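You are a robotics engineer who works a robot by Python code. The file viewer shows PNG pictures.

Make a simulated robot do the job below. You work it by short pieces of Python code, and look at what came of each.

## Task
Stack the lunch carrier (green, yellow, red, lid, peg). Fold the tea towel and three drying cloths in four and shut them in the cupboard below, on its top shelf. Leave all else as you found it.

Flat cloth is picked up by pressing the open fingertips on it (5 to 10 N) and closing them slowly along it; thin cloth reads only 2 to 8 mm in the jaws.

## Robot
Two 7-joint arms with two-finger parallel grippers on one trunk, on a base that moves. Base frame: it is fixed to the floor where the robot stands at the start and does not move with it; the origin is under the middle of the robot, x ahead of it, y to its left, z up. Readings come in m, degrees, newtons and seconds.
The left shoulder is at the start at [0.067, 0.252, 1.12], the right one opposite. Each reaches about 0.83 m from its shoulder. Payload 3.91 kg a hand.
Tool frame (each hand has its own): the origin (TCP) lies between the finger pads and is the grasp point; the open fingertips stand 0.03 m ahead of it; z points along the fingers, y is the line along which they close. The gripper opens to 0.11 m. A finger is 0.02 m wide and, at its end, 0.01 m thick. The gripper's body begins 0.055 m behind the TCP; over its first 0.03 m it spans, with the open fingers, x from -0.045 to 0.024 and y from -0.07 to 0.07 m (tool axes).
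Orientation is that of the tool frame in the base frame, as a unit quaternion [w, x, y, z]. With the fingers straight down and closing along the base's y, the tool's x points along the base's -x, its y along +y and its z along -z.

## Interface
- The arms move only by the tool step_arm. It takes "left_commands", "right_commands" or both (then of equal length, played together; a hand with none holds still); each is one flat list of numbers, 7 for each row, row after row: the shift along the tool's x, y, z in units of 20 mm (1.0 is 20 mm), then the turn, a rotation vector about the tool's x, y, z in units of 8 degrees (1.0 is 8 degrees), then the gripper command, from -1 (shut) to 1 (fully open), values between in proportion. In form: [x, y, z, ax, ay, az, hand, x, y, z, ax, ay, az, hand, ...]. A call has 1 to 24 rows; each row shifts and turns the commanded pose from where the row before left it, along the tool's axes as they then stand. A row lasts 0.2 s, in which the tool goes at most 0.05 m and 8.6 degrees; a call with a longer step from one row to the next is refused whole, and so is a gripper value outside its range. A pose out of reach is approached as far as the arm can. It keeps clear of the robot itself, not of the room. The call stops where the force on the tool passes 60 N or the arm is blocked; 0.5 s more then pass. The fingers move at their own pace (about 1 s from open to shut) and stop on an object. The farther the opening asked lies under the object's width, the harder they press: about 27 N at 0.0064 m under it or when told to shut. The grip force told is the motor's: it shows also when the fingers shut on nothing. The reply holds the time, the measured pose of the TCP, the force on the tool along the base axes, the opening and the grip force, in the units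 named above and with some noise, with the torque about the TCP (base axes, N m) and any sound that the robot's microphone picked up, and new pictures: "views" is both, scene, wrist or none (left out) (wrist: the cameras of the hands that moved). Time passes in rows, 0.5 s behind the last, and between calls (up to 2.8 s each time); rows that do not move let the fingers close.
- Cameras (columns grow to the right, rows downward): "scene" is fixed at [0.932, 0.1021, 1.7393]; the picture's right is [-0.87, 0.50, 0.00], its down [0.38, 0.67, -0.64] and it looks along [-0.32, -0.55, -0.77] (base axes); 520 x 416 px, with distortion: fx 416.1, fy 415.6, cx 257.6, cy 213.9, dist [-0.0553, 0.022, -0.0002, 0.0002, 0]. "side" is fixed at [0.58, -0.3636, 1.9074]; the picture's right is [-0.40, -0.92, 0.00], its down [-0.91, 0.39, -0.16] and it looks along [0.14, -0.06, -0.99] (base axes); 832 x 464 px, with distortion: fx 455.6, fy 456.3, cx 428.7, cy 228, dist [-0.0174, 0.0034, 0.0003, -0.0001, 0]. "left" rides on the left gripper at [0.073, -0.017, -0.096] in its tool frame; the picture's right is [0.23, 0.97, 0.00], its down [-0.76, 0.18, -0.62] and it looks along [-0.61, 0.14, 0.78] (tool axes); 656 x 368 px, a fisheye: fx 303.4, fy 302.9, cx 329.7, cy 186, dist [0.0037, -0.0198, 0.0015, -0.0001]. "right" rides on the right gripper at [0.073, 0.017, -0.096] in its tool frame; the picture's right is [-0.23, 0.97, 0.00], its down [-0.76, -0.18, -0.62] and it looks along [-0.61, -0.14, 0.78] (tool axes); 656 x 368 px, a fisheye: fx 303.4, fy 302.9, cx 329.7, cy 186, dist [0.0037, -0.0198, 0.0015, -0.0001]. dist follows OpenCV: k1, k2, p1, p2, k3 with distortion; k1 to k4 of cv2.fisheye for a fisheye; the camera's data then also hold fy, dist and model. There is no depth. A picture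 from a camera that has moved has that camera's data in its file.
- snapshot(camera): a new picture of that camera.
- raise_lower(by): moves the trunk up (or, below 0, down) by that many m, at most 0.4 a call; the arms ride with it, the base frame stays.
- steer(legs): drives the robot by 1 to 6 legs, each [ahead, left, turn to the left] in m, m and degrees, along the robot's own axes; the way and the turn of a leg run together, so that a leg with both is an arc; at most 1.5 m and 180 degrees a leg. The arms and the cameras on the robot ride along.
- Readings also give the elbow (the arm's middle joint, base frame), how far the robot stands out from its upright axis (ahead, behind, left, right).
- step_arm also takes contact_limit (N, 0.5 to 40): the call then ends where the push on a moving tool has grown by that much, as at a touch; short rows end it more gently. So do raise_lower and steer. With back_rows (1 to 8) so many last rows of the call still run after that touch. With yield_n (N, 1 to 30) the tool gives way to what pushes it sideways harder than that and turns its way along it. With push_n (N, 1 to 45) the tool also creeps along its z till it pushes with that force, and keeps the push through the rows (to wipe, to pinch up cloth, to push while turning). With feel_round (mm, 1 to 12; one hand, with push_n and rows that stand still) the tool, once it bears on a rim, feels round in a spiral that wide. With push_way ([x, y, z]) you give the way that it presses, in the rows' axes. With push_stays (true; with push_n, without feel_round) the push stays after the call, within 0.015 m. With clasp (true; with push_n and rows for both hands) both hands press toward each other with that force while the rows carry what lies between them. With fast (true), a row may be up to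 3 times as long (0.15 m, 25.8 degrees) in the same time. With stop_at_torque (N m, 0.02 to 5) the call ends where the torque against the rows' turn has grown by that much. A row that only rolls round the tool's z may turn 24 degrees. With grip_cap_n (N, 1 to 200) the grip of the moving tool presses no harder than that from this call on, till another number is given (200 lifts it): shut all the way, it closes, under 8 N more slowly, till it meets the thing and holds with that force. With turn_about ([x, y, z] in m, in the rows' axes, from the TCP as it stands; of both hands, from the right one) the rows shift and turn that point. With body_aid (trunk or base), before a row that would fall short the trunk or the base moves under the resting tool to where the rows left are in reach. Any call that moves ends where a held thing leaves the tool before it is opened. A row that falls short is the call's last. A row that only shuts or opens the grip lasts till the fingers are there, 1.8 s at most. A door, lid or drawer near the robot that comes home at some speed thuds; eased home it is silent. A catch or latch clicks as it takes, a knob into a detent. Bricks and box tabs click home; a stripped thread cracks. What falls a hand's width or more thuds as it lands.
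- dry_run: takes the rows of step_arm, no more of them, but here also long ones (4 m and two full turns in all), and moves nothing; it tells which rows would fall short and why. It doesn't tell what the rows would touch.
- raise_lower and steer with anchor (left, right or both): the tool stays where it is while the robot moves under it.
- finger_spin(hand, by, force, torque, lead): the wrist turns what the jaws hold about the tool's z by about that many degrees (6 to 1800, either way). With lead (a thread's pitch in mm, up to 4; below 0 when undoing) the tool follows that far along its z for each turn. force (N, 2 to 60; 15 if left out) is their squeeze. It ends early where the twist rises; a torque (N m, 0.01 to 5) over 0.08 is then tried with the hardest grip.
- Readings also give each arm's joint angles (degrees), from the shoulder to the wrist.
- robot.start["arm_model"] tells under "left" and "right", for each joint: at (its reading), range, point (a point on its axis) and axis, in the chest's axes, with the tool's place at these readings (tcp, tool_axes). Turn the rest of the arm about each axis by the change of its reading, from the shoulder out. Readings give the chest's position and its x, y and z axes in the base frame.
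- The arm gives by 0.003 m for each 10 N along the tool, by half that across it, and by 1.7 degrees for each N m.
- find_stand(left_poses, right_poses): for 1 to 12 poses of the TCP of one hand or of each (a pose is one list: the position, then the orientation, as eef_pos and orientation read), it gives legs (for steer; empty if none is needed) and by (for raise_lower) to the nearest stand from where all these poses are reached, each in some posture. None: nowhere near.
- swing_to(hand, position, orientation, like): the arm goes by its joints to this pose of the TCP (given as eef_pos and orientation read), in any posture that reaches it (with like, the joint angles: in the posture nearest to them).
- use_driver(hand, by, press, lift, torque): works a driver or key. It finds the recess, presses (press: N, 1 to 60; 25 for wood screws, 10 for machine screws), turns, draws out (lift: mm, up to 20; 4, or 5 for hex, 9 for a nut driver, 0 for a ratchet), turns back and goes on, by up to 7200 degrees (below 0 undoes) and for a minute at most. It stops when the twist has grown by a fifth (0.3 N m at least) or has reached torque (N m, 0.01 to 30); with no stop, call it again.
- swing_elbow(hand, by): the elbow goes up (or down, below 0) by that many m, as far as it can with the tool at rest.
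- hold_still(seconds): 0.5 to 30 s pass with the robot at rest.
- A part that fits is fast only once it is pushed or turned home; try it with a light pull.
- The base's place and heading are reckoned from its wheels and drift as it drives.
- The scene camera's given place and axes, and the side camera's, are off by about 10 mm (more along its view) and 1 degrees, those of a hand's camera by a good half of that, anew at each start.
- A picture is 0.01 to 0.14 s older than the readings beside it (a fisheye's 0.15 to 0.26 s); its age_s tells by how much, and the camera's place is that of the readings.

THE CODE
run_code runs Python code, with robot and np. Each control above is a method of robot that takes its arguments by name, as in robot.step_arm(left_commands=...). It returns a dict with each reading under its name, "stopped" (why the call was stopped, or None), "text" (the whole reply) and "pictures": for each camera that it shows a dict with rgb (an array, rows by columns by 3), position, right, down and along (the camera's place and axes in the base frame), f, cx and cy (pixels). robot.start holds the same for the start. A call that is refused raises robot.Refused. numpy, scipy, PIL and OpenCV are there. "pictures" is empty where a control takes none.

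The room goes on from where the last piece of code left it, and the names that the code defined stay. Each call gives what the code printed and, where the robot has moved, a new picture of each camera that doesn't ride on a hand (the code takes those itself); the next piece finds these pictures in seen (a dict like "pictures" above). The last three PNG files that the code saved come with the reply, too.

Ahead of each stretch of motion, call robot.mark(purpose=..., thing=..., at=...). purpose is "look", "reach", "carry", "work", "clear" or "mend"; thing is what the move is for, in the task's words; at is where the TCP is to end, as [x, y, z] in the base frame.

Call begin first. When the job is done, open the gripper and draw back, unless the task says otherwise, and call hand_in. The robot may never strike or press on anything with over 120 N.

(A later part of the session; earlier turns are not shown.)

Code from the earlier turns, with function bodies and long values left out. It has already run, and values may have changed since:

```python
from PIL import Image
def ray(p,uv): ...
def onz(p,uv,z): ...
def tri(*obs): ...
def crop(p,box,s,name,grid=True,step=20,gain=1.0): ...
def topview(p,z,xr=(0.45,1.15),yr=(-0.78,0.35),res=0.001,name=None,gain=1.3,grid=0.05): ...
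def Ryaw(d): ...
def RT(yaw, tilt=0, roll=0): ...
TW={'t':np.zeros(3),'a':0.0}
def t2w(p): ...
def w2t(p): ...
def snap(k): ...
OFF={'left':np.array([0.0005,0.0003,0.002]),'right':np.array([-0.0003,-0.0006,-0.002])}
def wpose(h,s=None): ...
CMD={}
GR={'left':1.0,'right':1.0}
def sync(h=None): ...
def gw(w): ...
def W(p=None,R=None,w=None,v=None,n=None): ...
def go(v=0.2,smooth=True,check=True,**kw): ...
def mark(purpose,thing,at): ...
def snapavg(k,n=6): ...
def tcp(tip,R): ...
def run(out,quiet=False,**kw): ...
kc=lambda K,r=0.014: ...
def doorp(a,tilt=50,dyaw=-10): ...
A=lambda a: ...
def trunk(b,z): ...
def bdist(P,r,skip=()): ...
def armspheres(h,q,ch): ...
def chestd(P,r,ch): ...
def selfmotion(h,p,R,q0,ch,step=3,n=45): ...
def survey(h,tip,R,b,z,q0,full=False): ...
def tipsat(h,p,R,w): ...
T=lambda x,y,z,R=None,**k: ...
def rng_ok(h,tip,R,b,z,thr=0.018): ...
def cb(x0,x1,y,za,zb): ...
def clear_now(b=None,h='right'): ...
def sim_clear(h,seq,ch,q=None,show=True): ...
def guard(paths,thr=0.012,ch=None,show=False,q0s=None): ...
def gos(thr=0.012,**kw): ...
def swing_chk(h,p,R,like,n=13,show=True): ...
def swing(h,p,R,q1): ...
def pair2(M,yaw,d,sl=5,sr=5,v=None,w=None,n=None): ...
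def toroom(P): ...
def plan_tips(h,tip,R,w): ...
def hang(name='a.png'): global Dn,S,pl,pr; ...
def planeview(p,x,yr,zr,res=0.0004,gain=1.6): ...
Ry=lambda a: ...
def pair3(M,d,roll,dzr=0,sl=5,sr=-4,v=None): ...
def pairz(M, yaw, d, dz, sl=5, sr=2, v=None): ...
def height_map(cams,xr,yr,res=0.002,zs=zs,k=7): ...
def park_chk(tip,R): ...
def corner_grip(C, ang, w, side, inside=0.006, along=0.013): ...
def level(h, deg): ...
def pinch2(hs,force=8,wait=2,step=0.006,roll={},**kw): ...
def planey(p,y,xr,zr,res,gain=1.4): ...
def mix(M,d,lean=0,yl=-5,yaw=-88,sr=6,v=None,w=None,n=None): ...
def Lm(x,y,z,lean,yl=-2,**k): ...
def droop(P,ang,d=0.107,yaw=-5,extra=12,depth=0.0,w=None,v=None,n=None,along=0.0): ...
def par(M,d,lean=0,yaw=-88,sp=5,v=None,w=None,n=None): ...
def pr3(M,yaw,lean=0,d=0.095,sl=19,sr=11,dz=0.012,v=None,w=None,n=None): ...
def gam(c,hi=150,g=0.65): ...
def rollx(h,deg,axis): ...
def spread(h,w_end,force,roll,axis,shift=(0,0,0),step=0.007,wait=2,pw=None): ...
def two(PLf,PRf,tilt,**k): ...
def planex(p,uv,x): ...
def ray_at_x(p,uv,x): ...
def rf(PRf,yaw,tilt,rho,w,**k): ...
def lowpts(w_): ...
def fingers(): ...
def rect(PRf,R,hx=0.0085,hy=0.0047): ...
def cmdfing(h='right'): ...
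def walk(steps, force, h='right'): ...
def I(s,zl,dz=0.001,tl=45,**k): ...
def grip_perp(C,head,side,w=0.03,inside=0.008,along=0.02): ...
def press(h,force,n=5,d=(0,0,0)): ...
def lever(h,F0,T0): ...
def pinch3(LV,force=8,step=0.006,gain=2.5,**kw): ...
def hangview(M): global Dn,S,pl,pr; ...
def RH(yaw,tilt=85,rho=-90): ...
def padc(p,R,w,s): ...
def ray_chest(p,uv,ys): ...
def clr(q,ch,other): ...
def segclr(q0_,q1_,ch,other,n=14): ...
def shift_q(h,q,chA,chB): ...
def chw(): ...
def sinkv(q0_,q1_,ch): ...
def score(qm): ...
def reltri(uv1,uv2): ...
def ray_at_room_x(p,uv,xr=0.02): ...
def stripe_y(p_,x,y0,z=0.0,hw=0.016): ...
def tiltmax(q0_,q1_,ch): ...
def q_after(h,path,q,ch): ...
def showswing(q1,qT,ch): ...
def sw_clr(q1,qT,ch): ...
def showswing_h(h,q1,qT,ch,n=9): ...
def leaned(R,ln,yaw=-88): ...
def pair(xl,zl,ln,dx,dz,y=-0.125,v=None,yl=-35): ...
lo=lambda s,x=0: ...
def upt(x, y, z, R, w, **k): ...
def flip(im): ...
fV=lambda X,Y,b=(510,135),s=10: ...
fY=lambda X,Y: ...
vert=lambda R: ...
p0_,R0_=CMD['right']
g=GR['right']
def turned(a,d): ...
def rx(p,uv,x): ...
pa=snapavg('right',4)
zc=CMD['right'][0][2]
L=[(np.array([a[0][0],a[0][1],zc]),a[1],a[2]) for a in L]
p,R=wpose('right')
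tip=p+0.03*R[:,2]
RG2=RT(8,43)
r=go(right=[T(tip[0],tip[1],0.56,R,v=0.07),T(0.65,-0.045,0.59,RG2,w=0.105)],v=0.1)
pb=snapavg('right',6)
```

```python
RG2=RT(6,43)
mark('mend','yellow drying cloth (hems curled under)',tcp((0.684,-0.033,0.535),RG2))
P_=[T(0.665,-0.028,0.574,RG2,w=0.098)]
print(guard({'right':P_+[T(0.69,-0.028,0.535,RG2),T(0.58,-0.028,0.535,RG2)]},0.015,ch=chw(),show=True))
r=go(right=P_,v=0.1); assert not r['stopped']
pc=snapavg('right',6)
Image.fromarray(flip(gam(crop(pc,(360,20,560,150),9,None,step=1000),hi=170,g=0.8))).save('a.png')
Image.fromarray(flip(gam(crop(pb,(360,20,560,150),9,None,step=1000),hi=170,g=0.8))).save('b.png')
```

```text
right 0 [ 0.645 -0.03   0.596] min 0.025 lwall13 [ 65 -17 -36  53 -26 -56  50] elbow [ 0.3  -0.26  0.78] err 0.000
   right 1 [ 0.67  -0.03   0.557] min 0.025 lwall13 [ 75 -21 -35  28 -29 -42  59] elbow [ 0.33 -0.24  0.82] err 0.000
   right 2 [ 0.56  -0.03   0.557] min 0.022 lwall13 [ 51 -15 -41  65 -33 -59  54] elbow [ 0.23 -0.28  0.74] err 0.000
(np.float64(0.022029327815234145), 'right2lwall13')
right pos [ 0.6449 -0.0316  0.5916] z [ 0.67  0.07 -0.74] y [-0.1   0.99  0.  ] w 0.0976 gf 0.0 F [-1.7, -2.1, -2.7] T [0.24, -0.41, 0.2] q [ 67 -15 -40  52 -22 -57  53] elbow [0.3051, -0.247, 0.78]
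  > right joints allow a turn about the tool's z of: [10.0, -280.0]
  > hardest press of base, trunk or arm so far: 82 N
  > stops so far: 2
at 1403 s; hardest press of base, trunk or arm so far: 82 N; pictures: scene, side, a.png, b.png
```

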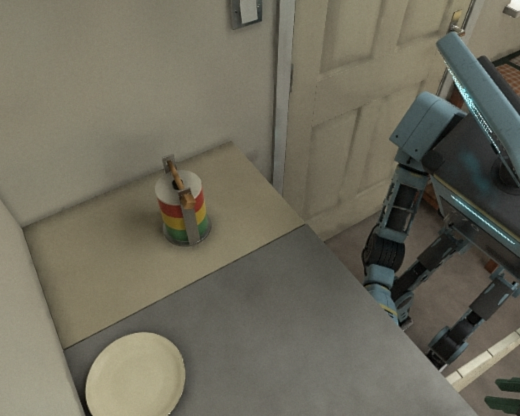

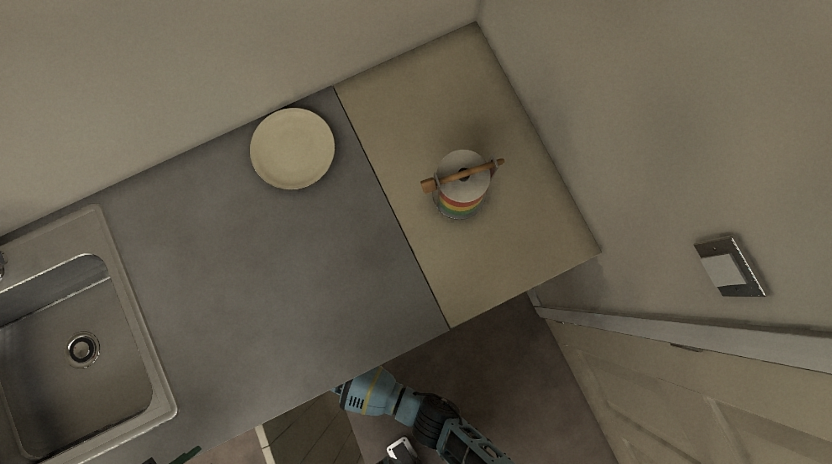

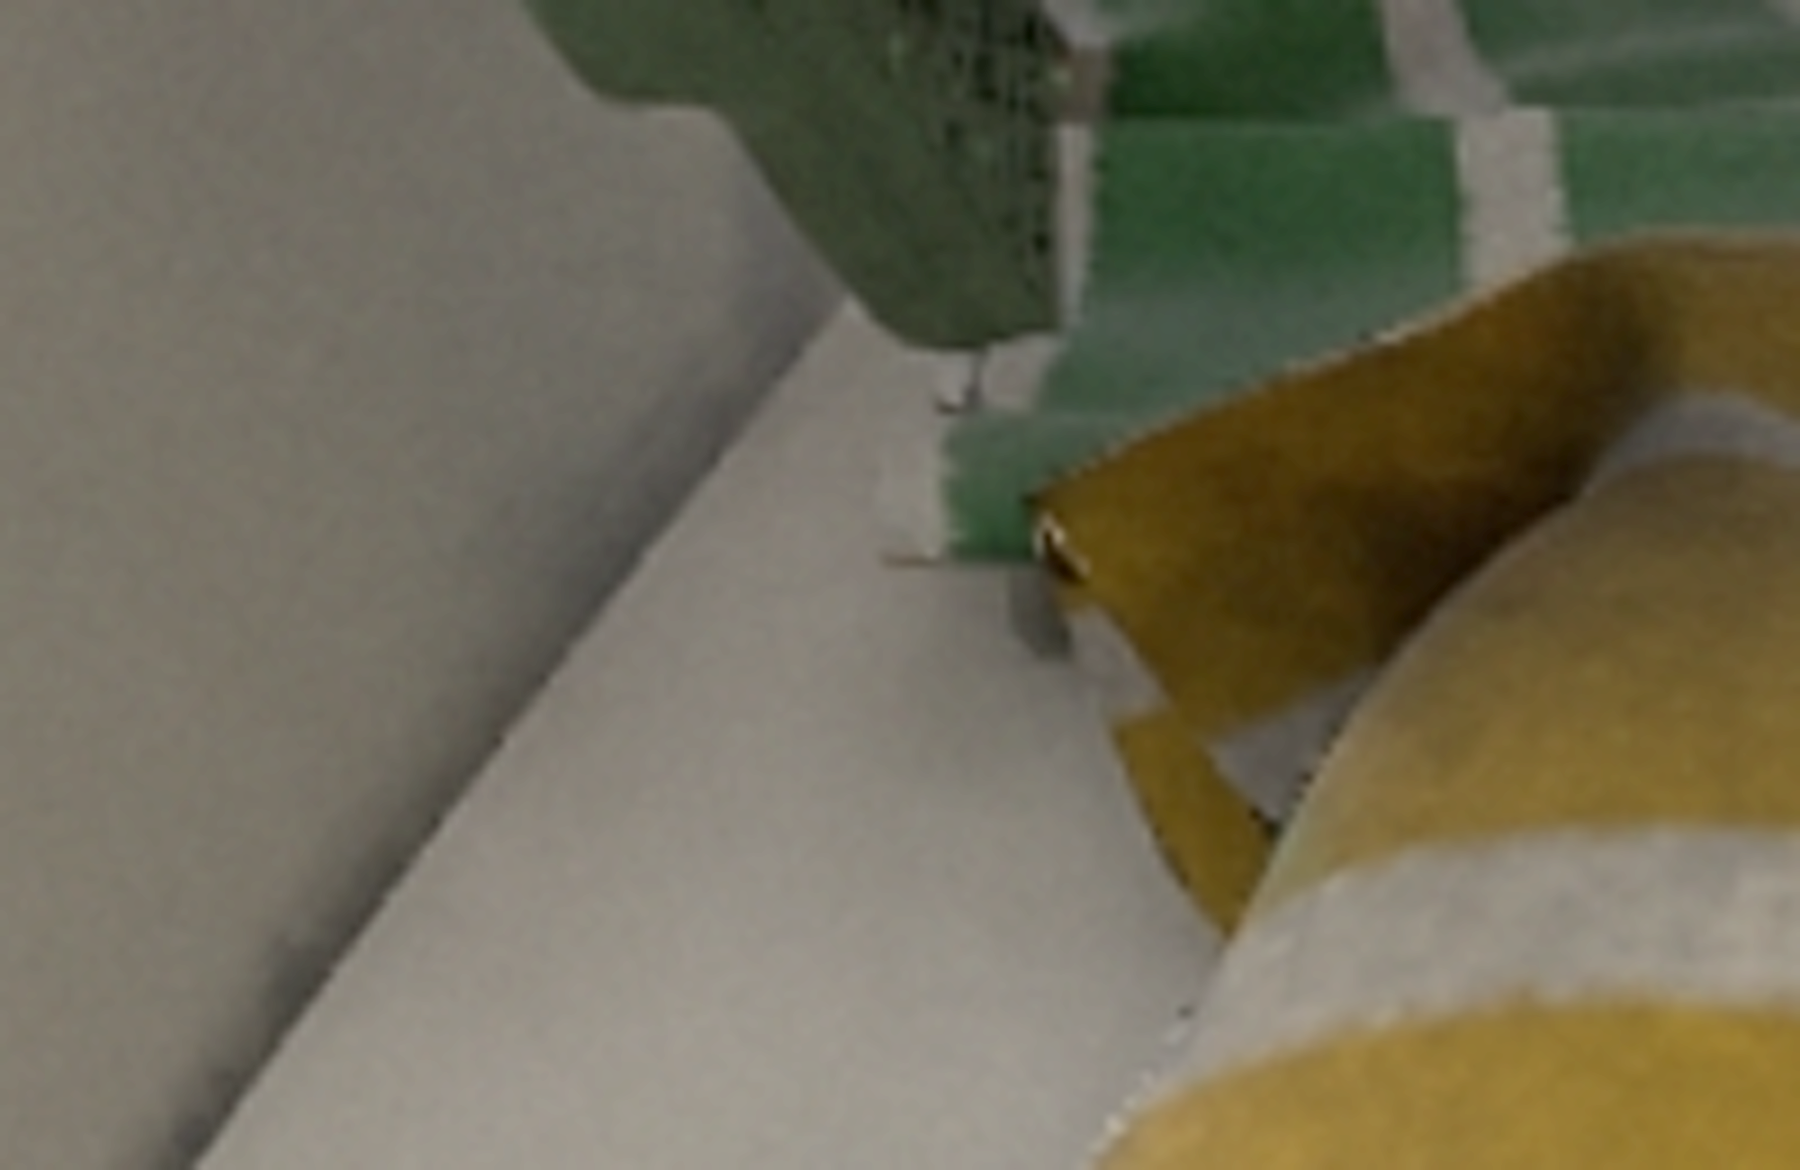

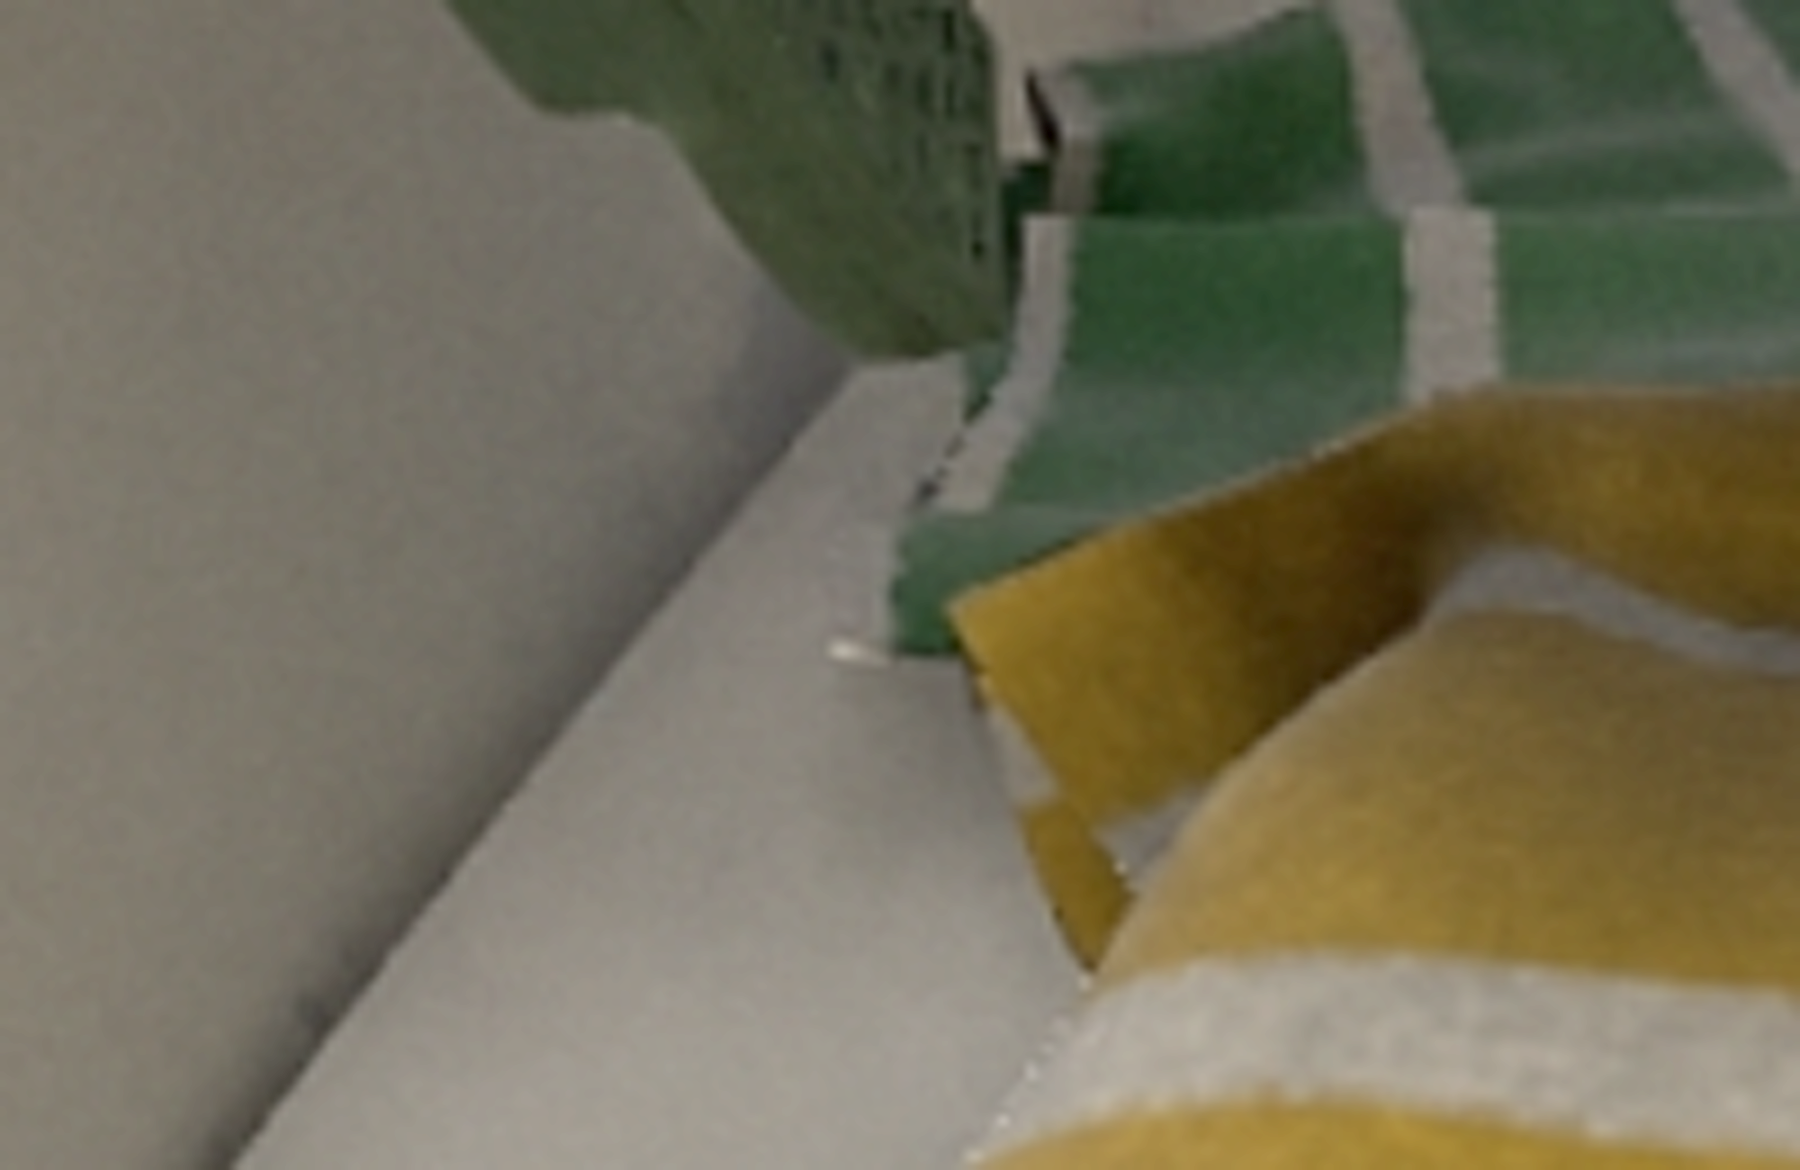

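```python
f9=lambda X,Y:np.array([560-X/9-.5,150-Y/9-.5])
for nm,a,b in(('ear corner',(1030,497),(948,603)),('s2 hem',(1205,748),(1097,835)),('low stripe',(1115,732),(1022,815)),('green corner',(882,558),(830,652)),('s2 apex',(1710,395),(1520,545)),('fold bend',(1610,245),(1465,395))):
    X,e=tri((pc,f9(*a)),(pb,f9(*b))); print(nm,X.round(3),e)
print(pb['position'],pc['position'])
```

```text
ear corner [0.677 0.034 0.545] [0.0005, 0.0005]
s2 hem [0.665 0.022 0.532] [0.0002, 0.0002]
low stripe [0.668 0.029 0.532] [0.0003, 0.0003]
green corner [0.682 0.048 0.539] [0.0003, 0.0003]
s2 apex [ 0.667 -0.013  0.55 ] [0.0004, 0.0004]
fold bend [ 0.692 -0.005  0.551] [0.0002, 0.0002]
[ 0.5067 -0.0562  0.6286] [ 0.5212 -0.0342  0.6122]
at 1403 s; hardest press of base, trunk or arm so far: 82 N; pictures: none, as the robot has not moved
```

```python
RG2=RT(6,43)
r=go(right=[T(0.674,-0.030,0.556,RG2,w=0.08),T(0.680,-0.030,0.540,RG2,v=0.05)],v=0.08); assert not r['stopped']
F0=np.array([-1.7,-2.1,-2.7]); T0=np.array([0.24,-0.41,0.2])
p,R=CMD['right']; g=GR['right']
r=run({'right':[(p,R,g)]*6},push_n=4,push_way=vert(R),push_stays=True)
lv=lever('right',F0,T0)
pa=snap('right')
p,R,g=rollx('right',lv[0]*9*2.5,lv[1]); ey=R[:,1].copy(); ey[2]=0
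L=[(*CMD['right'],g),(p,R,g)]+[(p+ey*0.009*k/4,R,gw(0.08+0.018*k/4)) for k in range(1,5)]; L.append(L[-1])
r=run({'right':L},push_n=4,push_way=vert(R),push_stays=True)
lv=lever('right',F0,T0)
pd_=snapavg('right',4)
Image.fromarray(np.vstack([flip(gam(crop(p_,(60,20,656,190),3,None,step=1000),hi=190,g=0.8)) for p_ in (pa,pd_)])).save('a.png')
```

```text
right pos [ 0.6591 -0.0337  0.5582] z [ 0.67  0.07 -0.74] y [-0.1   0.99  0.  ] w 0.0797 gf 0.0 F [-2.0, -2.1, -1.7] T [0.25, -0.35, 0.2] q [ 72 -17 -43  36 -22 -48  60] elbow [0.324, -0.2351, 0.8021]
  > right joints allow a turn about the tool's z of: [10.0, -270.0]
  > hardest press of base, trunk or arm so far: 82 N
  > stops so far: 2
right pos [ 0.6594 -0.0329  0.5562] z [ 0.68  0.07 -0.73] y [-0.1   0.99 -0.  ] w 0.0797 gf 0.0 F [-2.6, -3.4, 4.6] T [0.06, -0.5, 0.16] q [ 73 -17 -43  35 -22 -47  61] elbow [0.325, -0.232, 0.8051]
  > left_mean force: [0.43, -1.11, 0.02]
  > right_mean force: [-2.52, -2.9, 3.22]
  > right joints allow a turn about the tool's z of: [0.0, -270.0]
  > hardest press of base, trunk or arm so far: 82 N
  > stops so far: 2
right dF [-0.9 -1.3  7.3] dT [-0.18 -0.09 -0.04] lever along +y -0.0215 of 0.0448 tip z 0.5342
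right pos [ 0.6593 -0.0241  0.5564] z [ 0.68  0.06 -0.73] y [-0.1   0.99 -0.01] w 0.0979 gf 0.0 F [-0.9, -3.7, 3.4] T [0.33, -0.52, 0.18] q [ 75 -19 -47  30 -20 -46  64] elbow [0.331, -0.2231, 0.8159]
  > right joints allow a turn about the tool's z of: [0.0, -260.0]
  > hardest press of base, trunk or arm so far: 82 N
  > stops so far: 2
right dF [ 0.8 -1.6  6.1] dT [ 0.09 -0.11 -0.02] lever along +y 0.0199 of 0.0539 tip z 0.5344
at 1408 s; hardest press of base, trunk or arm so far: 82 N; pictures: scene, side, a.png
```

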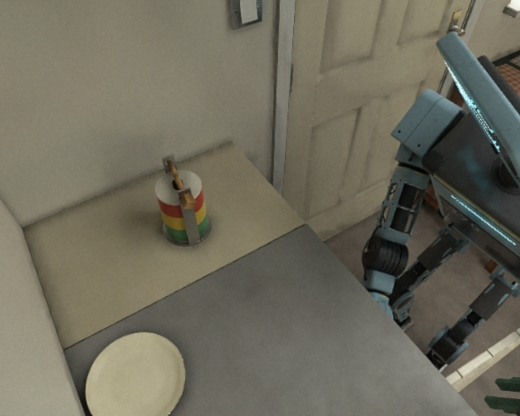

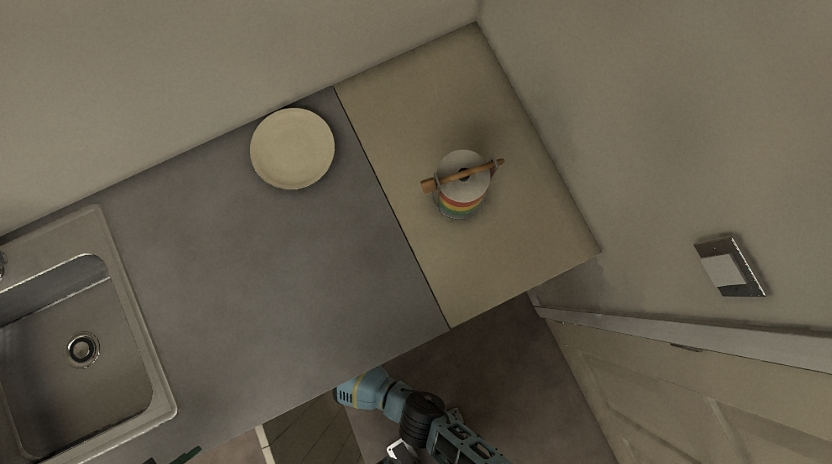

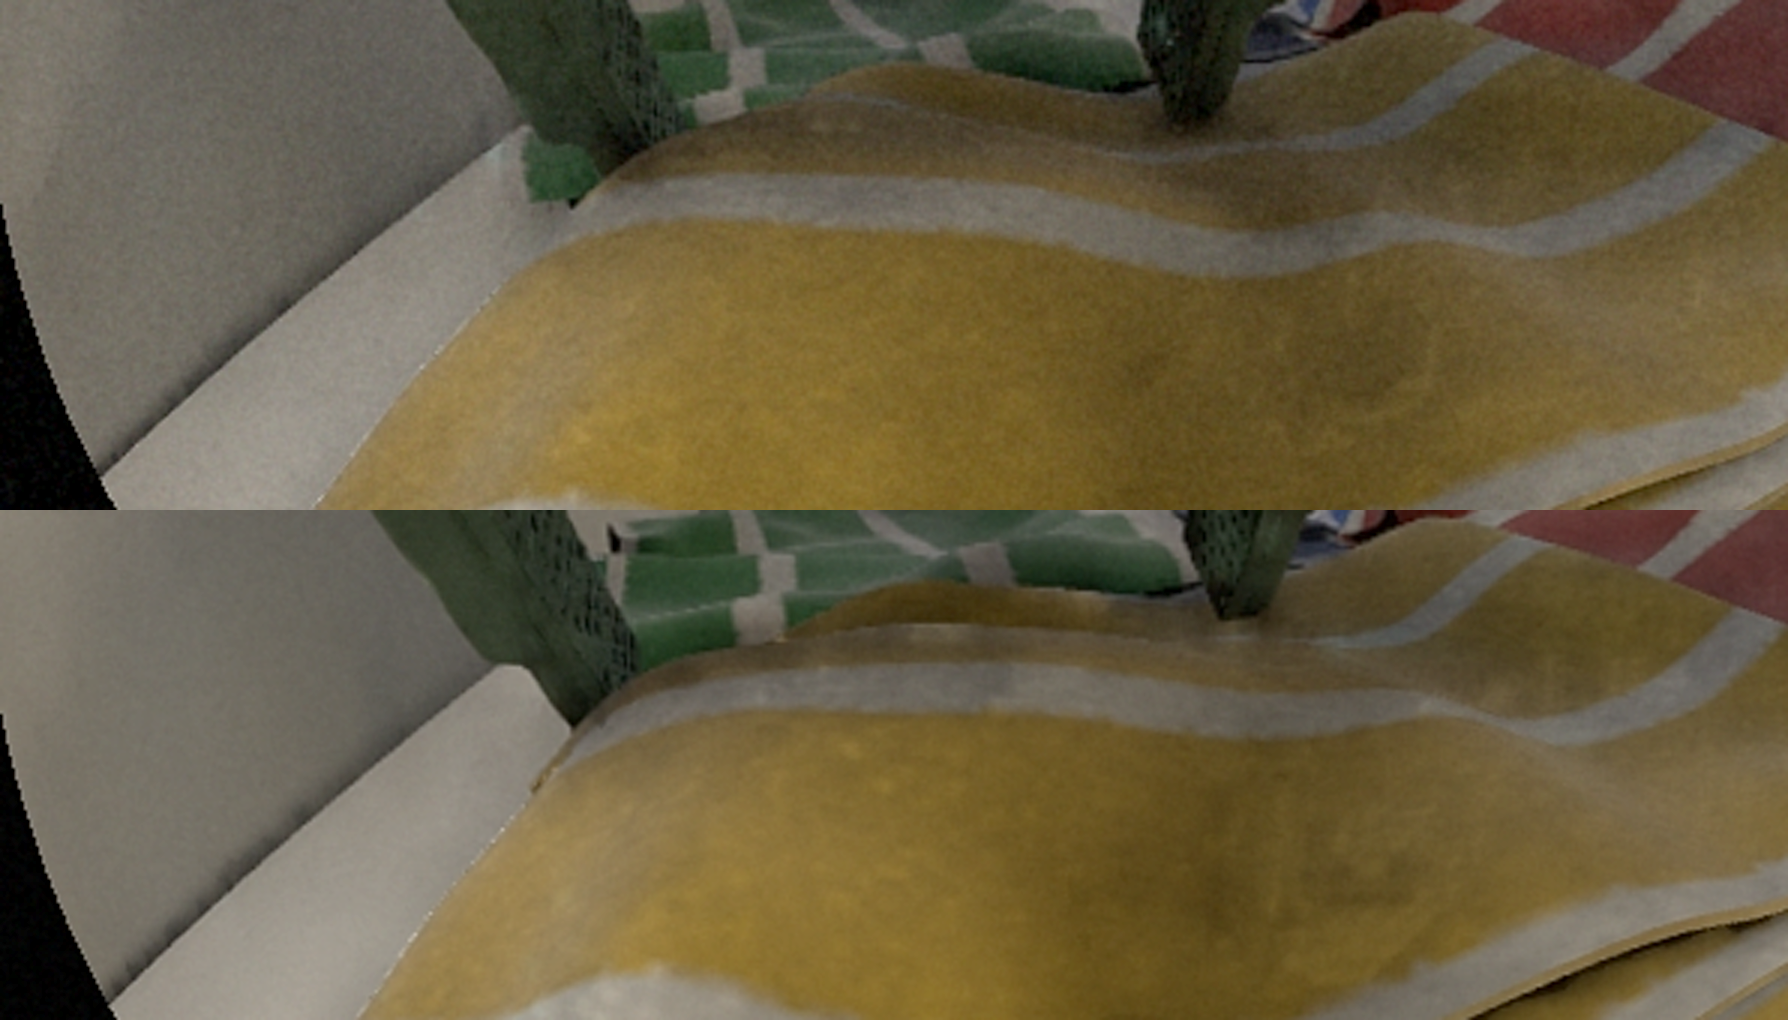

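```python
mark('mend','yellow drying cloth (hems curled under)',tcp((0.578,-0.024,0.535),RG2))
p,R=CMD['right']; g=GR['right']; dd=Ryaw(-TW['a'])@np.array([-0.10,-0.003,0])
L=[(p,R,g)]+[(p+dd*k/10,R,g) for k in range(1,11)]
e=L[-1]; print(guard({'right':[W(t2w(e[0]),Ryaw(TW['a'])@e[1])]},0.01,ch=chw(),show=True))
r=run({'right':L},push_n=6,push_way=vert(R),push_stays=True)
lv=lever('right',F0,T0)
pa=snapavg('right',4)
Image.fromarray(flip(gam(crop(pa,(60,0,656,240),3,None,step=1000),hi=210,g=0.8))).save('a.png')
p,R=wpose('right'); tip=p+0.03*R[:,2]
print('contacts',(tip+0.01*R[:,0]+0.054*R[:,1]).round(3),(tip+0.01*R[:,0]-0.054*R[:,1]).round(3))
```

```text
right 0 [ 0.56  -0.027  0.556] min 0.018 lwall13 [ 57 -11 -52  64 -26 -63  62] elbow [ 0.27 -0.29  0.74] err 0.000
(np.float64(0.017594716313721337), 'right0lwall13')
right pos [ 0.5604 -0.0266  0.5558] z [ 0.68  0.06 -0.73] y [-0.11  0.99 -0.01] w 0.0979 gf 0.1 F [0.4, -2.2, 5.3] T [0.26, -0.56, 0.2] q [ 57 -11 -51  64 -26 -62  62] elbow [0.26, -0.274, 0.743]
  > right joints allow a turn about the tool's z of: [20.0, -290.0]
  > hardest press of base, trunk or arm so far: 82 N
  > stops so far: 2
right dF [ 2.1 -0.1  8. ] dT [ 0.02 -0.15  0.  ] lever along +y 0.0015 of 0.0539 tip z 0.5339
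contacts [0.568 0.028 0.526] [ 0.579 -0.079  0.528]
at 1410 s; hardest press of base, trunk or arm so far: 82 N; pictures: scene, side, a.png
```

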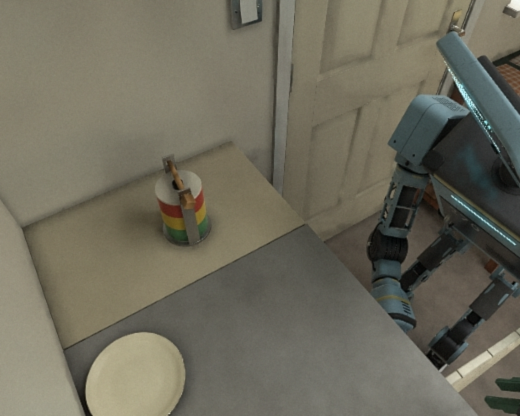

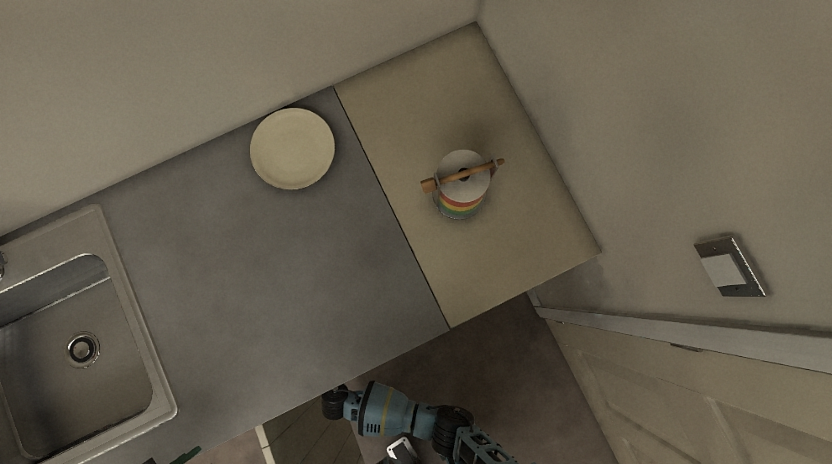

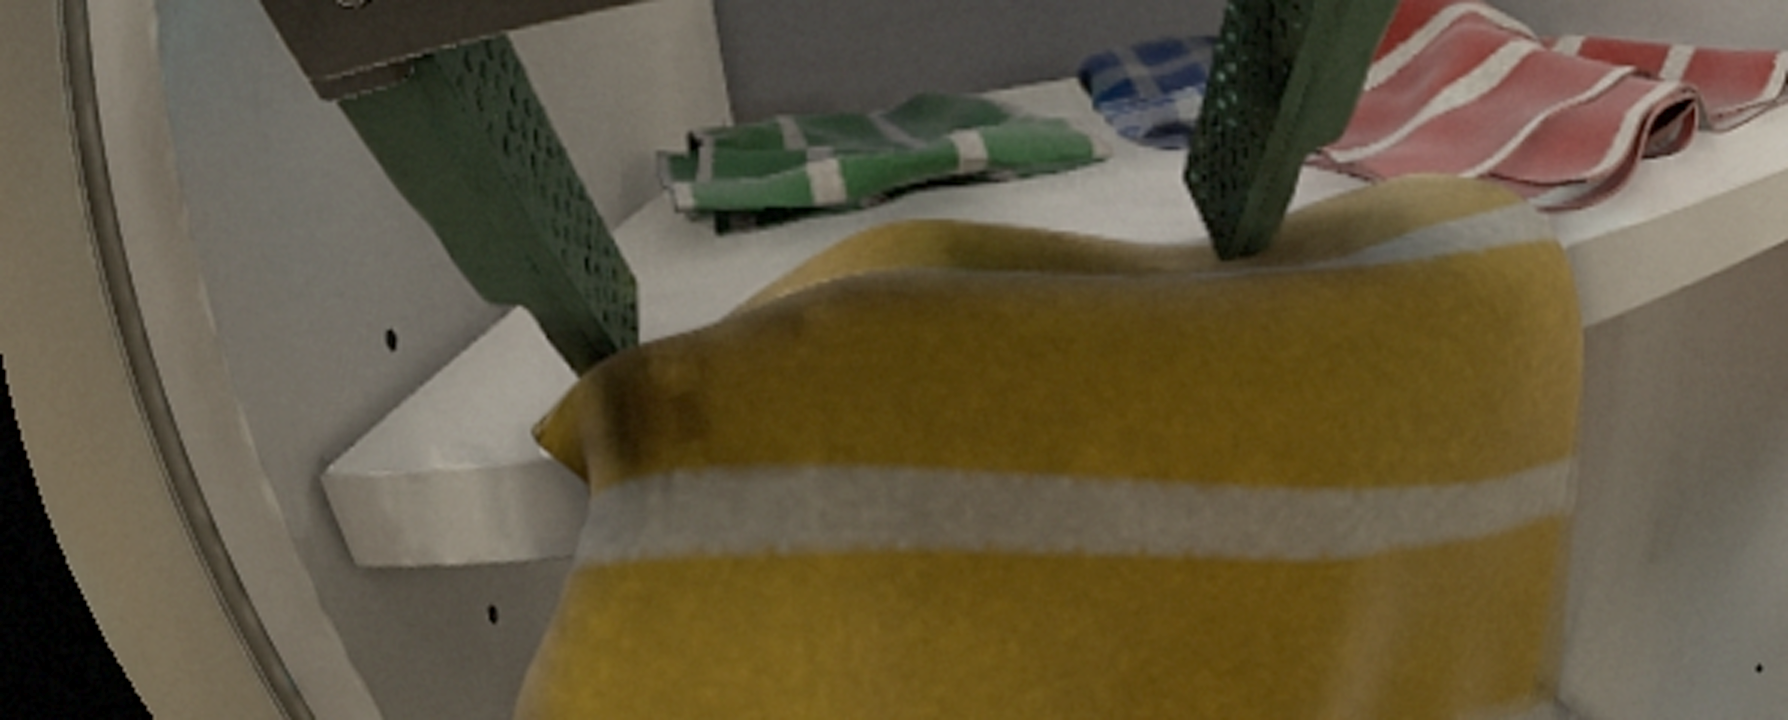

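```python
for nm,X,Y,z in(('shelf FL corner',325,473,0.523),('edge near cloth',545,462,0.523),('edge right',1565,248,0.523),('ear tip',535,432,0.53),('ear tip',535,432,0.54)):
    print(nm,onz(pa,fY(X,Y),z).round(3))
for nm,X,Y in(('s1 left',585,525),('s1 mid',1000,515),('s1 right',1568,490),('low left',515,700),('low right',1550,700)):
    print(nm,[rx(pa,fY(X,Y),x) for x in(0.52,0.53,0.54)])
pa=snapavg('right',10)
Image.fromarray(flip(gam(crop(pa,(390,0,570,150),9,None,step=1000),hi=150,g=0.7))).save('a.png')
```

```text
shelf FL corner [0.551 0.08  0.523]
edge near cloth [0.551 0.035 0.523]
edge right [ 0.562 -0.134  0.523]
ear tip [0.546 0.032 0.53 ]
ear tip [0.522 0.018 0.54 ]
s1 left [array([0.52 , 0.015, 0.529]), array([0.53 , 0.021, 0.523]), array([0.54 , 0.026, 0.518])]
s1 mid [array([ 0.52 , -0.03 ,  0.524]), array([ 0.53 , -0.03 ,  0.518]), array([ 0.54 , -0.03 ,  0.512])]
s1 right [array([ 0.52 , -0.103,  0.506]), array([ 0.53 , -0.112,  0.497]), array([ 0.54 , -0.121,  0.489])]
low left [array([0.52 , 0.036, 0.503]), array([0.53 , 0.044, 0.494]), array([0.54 , 0.052, 0.485])]
low right [array([ 0.52 , -0.108,  0.463]), array([ 0.53 , -0.117,  0.45 ]), array([ 0.54 , -0.127,  0.437])]
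at 1411 s; hardest press of base, trunk or arm so far: 82 N; pictures: a.png
```

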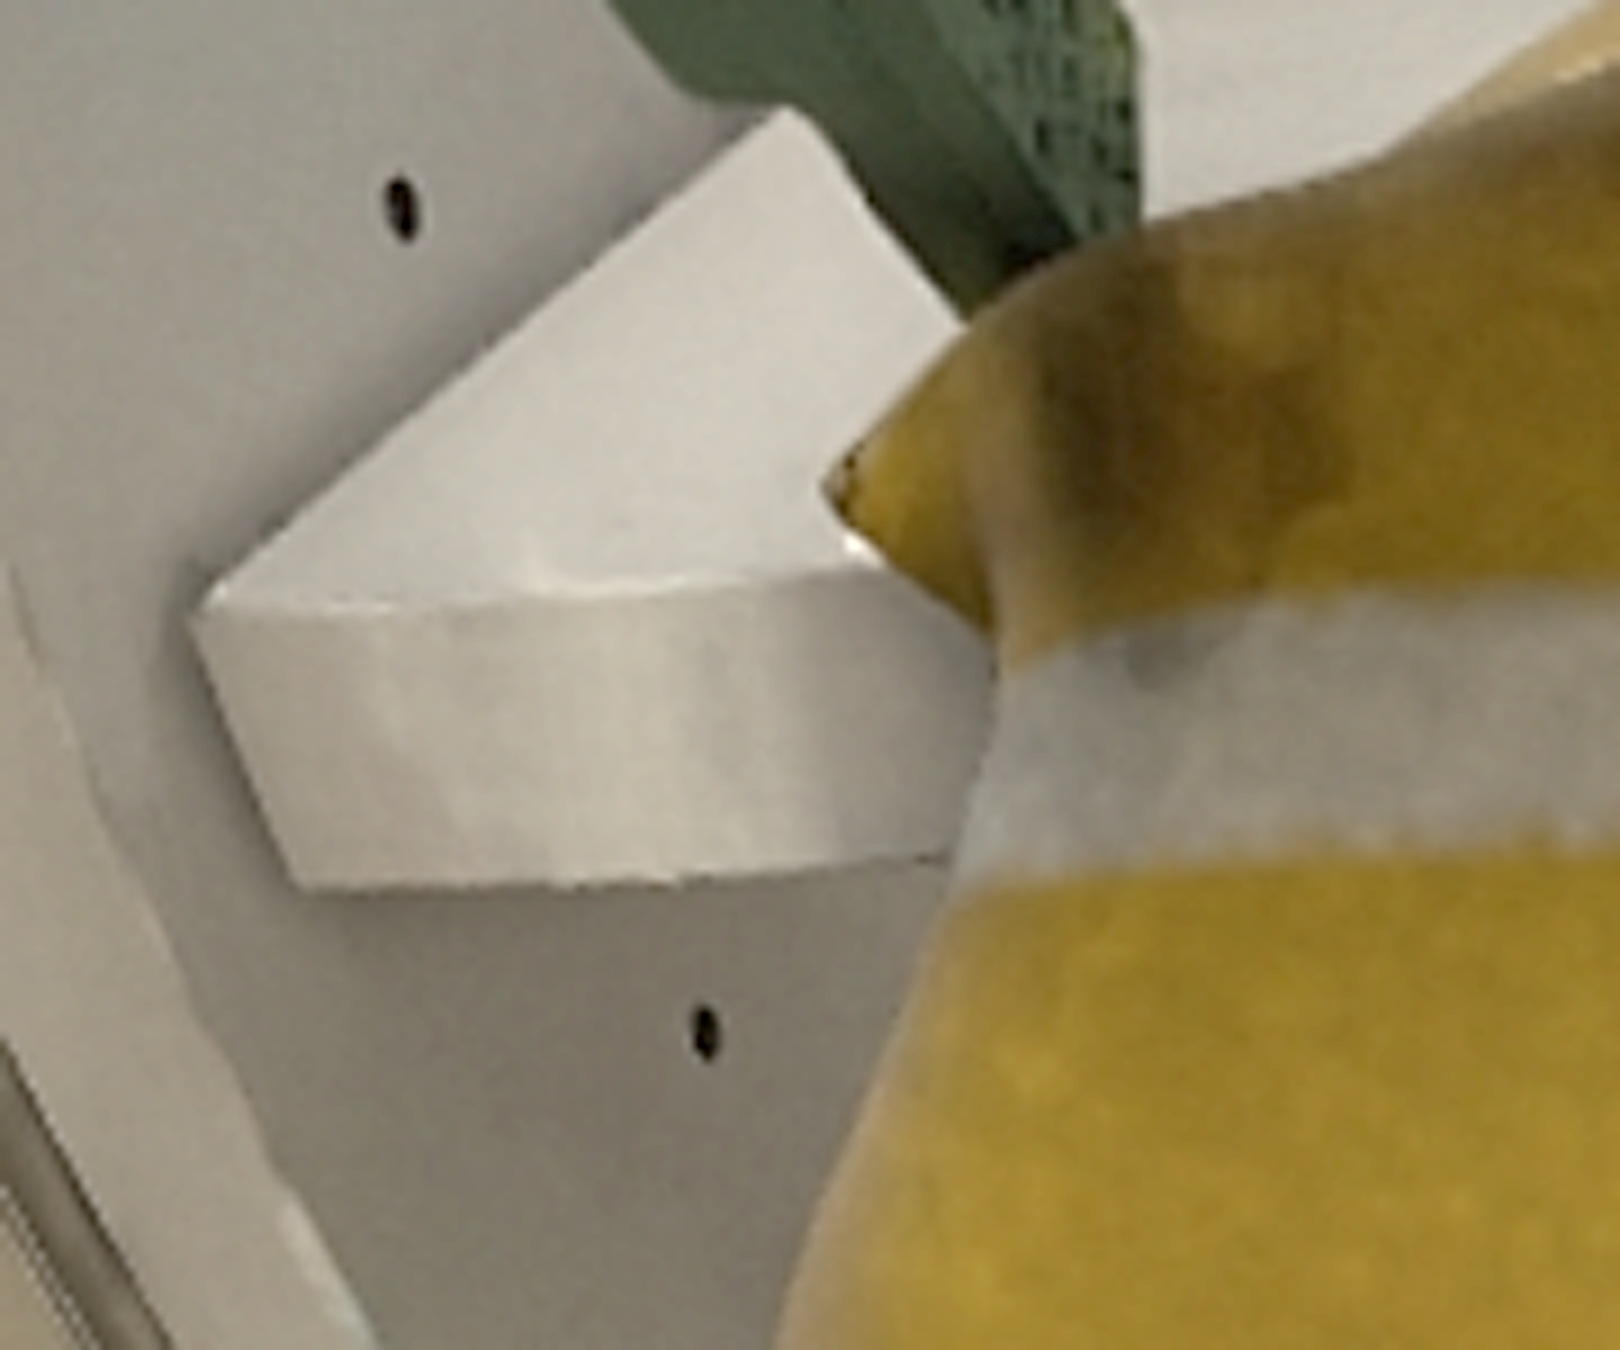

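```python
p0_,R0_=CMD['right']; g=GR['right']
piv=w2t(np.array([0.568,0.028,p0_[2]])-OFF['right']); piv[2]=p0_[2]
mark('mend','yellow drying cloth (hems curled under)',tcp((0.637,-0.022,0.535),RT(11,43)))
L=[(p0_,R0_,g)]+[turned(5*k/7,(0.053*k/7,0.004*k/7,0)) for k in range(1,8)]
r=run({'right':L},push_n=6,push_way=vert(R0_))
pa=snap('right')
sync(); p,R=wpose('right'); tip=p+0.03*R[:,2]; print(tip)
P_=[T(tip[0],tip[1]-0.002,0.568,R,v=0.07),T(0.575,-0.045,0.60,RT(14,46),w=0.085),T(0.51,-0.05,0.585,RT(16,52),w=0.075)]
print(guard({'right':P_},0.012,ch=chw(),show=True))
r=go(right=P_,v=0.13); assert not r['stopped']
pb=snapavg('right',6)
Image.fromarray(flip(gam(crop(pb,(150,0,550,200),4,None,step=1000),hi=220,g=0.85))).save('a.png')
topview(pb,0.53,(0.48,0.74),(-0.20,0.09),0.0003,'b.png',gain=1.3);
```

```text
right pos [ 0.6164 -0.0233  0.5559] z [ 0.67  0.12 -0.73] y [-0.19  0.98 -0.01] w 0.0983 gf 0.1 F [-4.4, -2.3, 6.5] T [0.22, -0.52, 0.13] q [ 65 -13 -48  52 -20 -53  56] elbow [0.298, -0.261, 0.77]
  > right joints allow a turn about the tool's z of: [30.0, -280.0]
  > hardest press of base, trunk or arm so far: 82 N
  > stops so far: 2
[ 0.6364 -0.0196  0.5339]
   right 0 [ 0.616 -0.025  0.59 ] min 0.022 lwall13 [ 64 -11 -48  60 -17 -59  52] elbow [ 0.3  -0.29  0.76] err 0.000
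   right 1 [ 0.554 -0.05   0.621] min 0.036 lwall13 [ 54  -2 -51  86 -19 -68  49] elbow [ 0.26 -0.34  0.73] err 0.000
   right 2 [ 0.487 -0.057  0.603] min 0.061 door13 [ 44   2 -57  94 -31 -64  55] elbow [ 0.21 -0.37  0.71] err 0.000
(np.float64(0.02158184441666678), 'right0lwall13')
right pos [ 0.4878 -0.0578  0.5992] z [ 0.75  0.21 -0.62] y [-0.27  0.96 -0.  ] w 0.0755 gf 0.0 F [-2.1, -1.8, -3.2] T [0.25, -0.49, 0.14] q [ 44   2 -56  94 -31 -64  55] elbow [0.2009, -0.353, 0.7079]
  > right joints allow a turn about the tool's z of: [50.0, -310.0]
  > hardest press of base, trunk or arm so far: 82 N
  > stops so far: 2
at 1415 s; hardest press of base, trunk or arm so far: 82 N; pictures: scene, side, a.png, b.png
```

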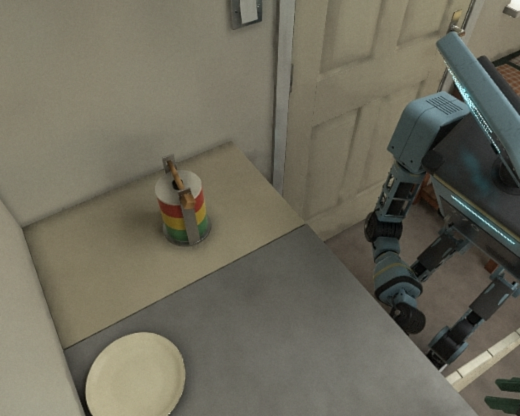

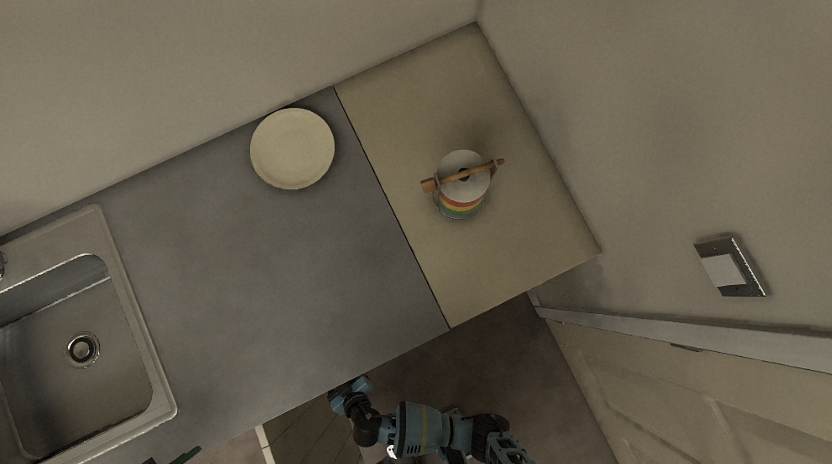

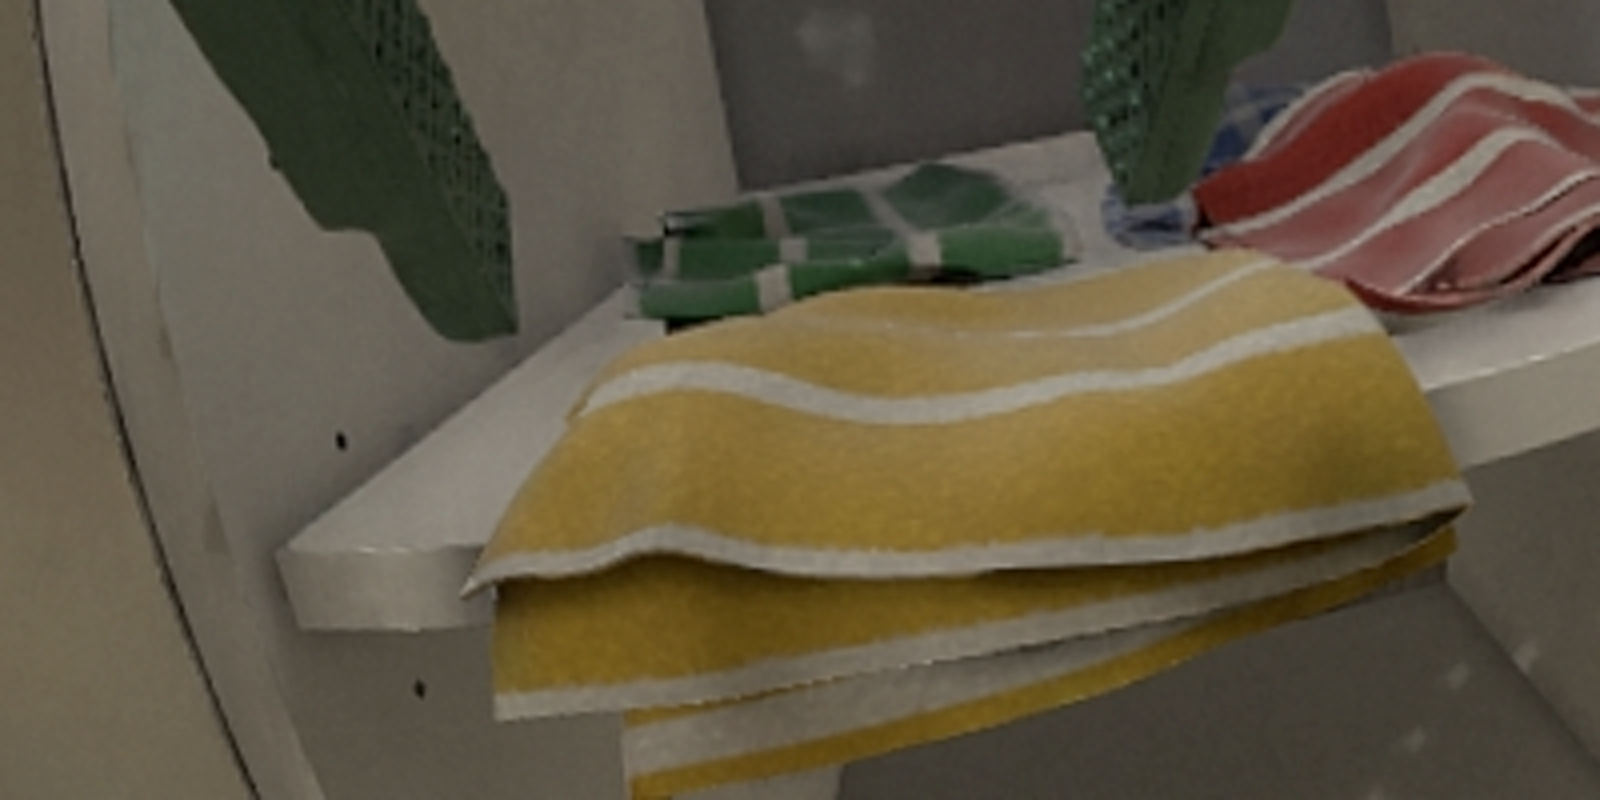

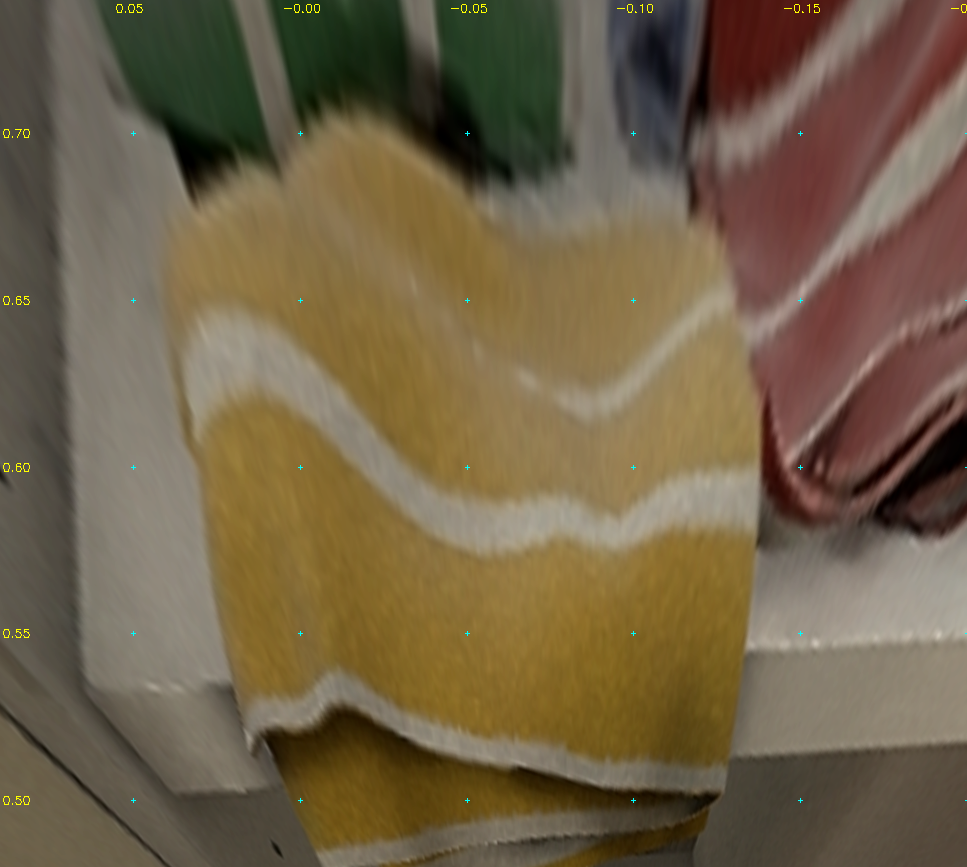

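```python
pb=snapavg('right',12)
Image.fromarray(flip(gam(crop(pb,(330,0,490,130),10,None,step=1000),hi=160,g=0.8))).save('a.png')
f4=lambda X,Y:np.array([550-X/4-.5,200-Y/4-.5])
for nm,X,Y in(('L1 corner',465,595),('L2 corner',497,718),('L3 left',625,715),('L4 left',635,795),('R corner',1470,500),('R low',1447,560),('mid L1',1000,565),('mid L2',1000,650),('mid L4',1000,715)):
    print(nm,[rx(pb,f4(X,Y),x) for x in(0.505,0.52,0.535,0.55)])
print(pb['position'])
```

```text
L1 corner [array([0.505, 0.008, 0.535]), array([0.52 , 0.018, 0.528]), array([0.535, 0.028, 0.521]), array([0.55 , 0.037, 0.513])]
L2 corner [array([0.505, 0.01 , 0.514]), array([0.52 , 0.02 , 0.504]), array([0.535, 0.029, 0.495]), array([0.55 , 0.039, 0.486])]
L3 left [array([ 0.505, -0.011,  0.514]), array([ 0.52 , -0.004,  0.505]), array([0.535, 0.004, 0.496]), array([0.55 , 0.012, 0.487])]
L4 left [array([ 0.505, -0.009,  0.5  ]), array([ 0.52 , -0.001,  0.489]), array([0.535, 0.007, 0.478]), array([0.55 , 0.015, 0.467])]
R corner [array([ 0.505, -0.127,  0.529]), array([ 0.52 , -0.132,  0.521]), array([ 0.535, -0.137,  0.514]), array([ 0.55 , -0.142,  0.506])]
R low [array([ 0.505, -0.124,  0.521]), array([ 0.52 , -0.128,  0.513]), array([ 0.535, -0.133,  0.504]), array([ 0.55 , -0.137,  0.496])]
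mid L1 [array([ 0.505, -0.067,  0.533]), array([ 0.52 , -0.065,  0.526]), array([ 0.535, -0.063,  0.519]), array([ 0.55 , -0.062,  0.511])]
mid L2 [array([ 0.505, -0.065,  0.52 ]), array([ 0.52 , -0.063,  0.512]), array([ 0.535, -0.061,  0.503]), array([ 0.55 , -0.059,  0.495])]
mid L4 [array([ 0.505, -0.063,  0.51 ]), array([ 0.52 , -0.061,  0.5  ]), array([ 0.535, -0.059,  0.491]), array([ 0.55 , -0.057,  0.481])]
[ 0.3646 -0.0822  0.6008]
at 1415 s; hardest press of base, trunk or arm so far: 82 N; pictures: a.png
```

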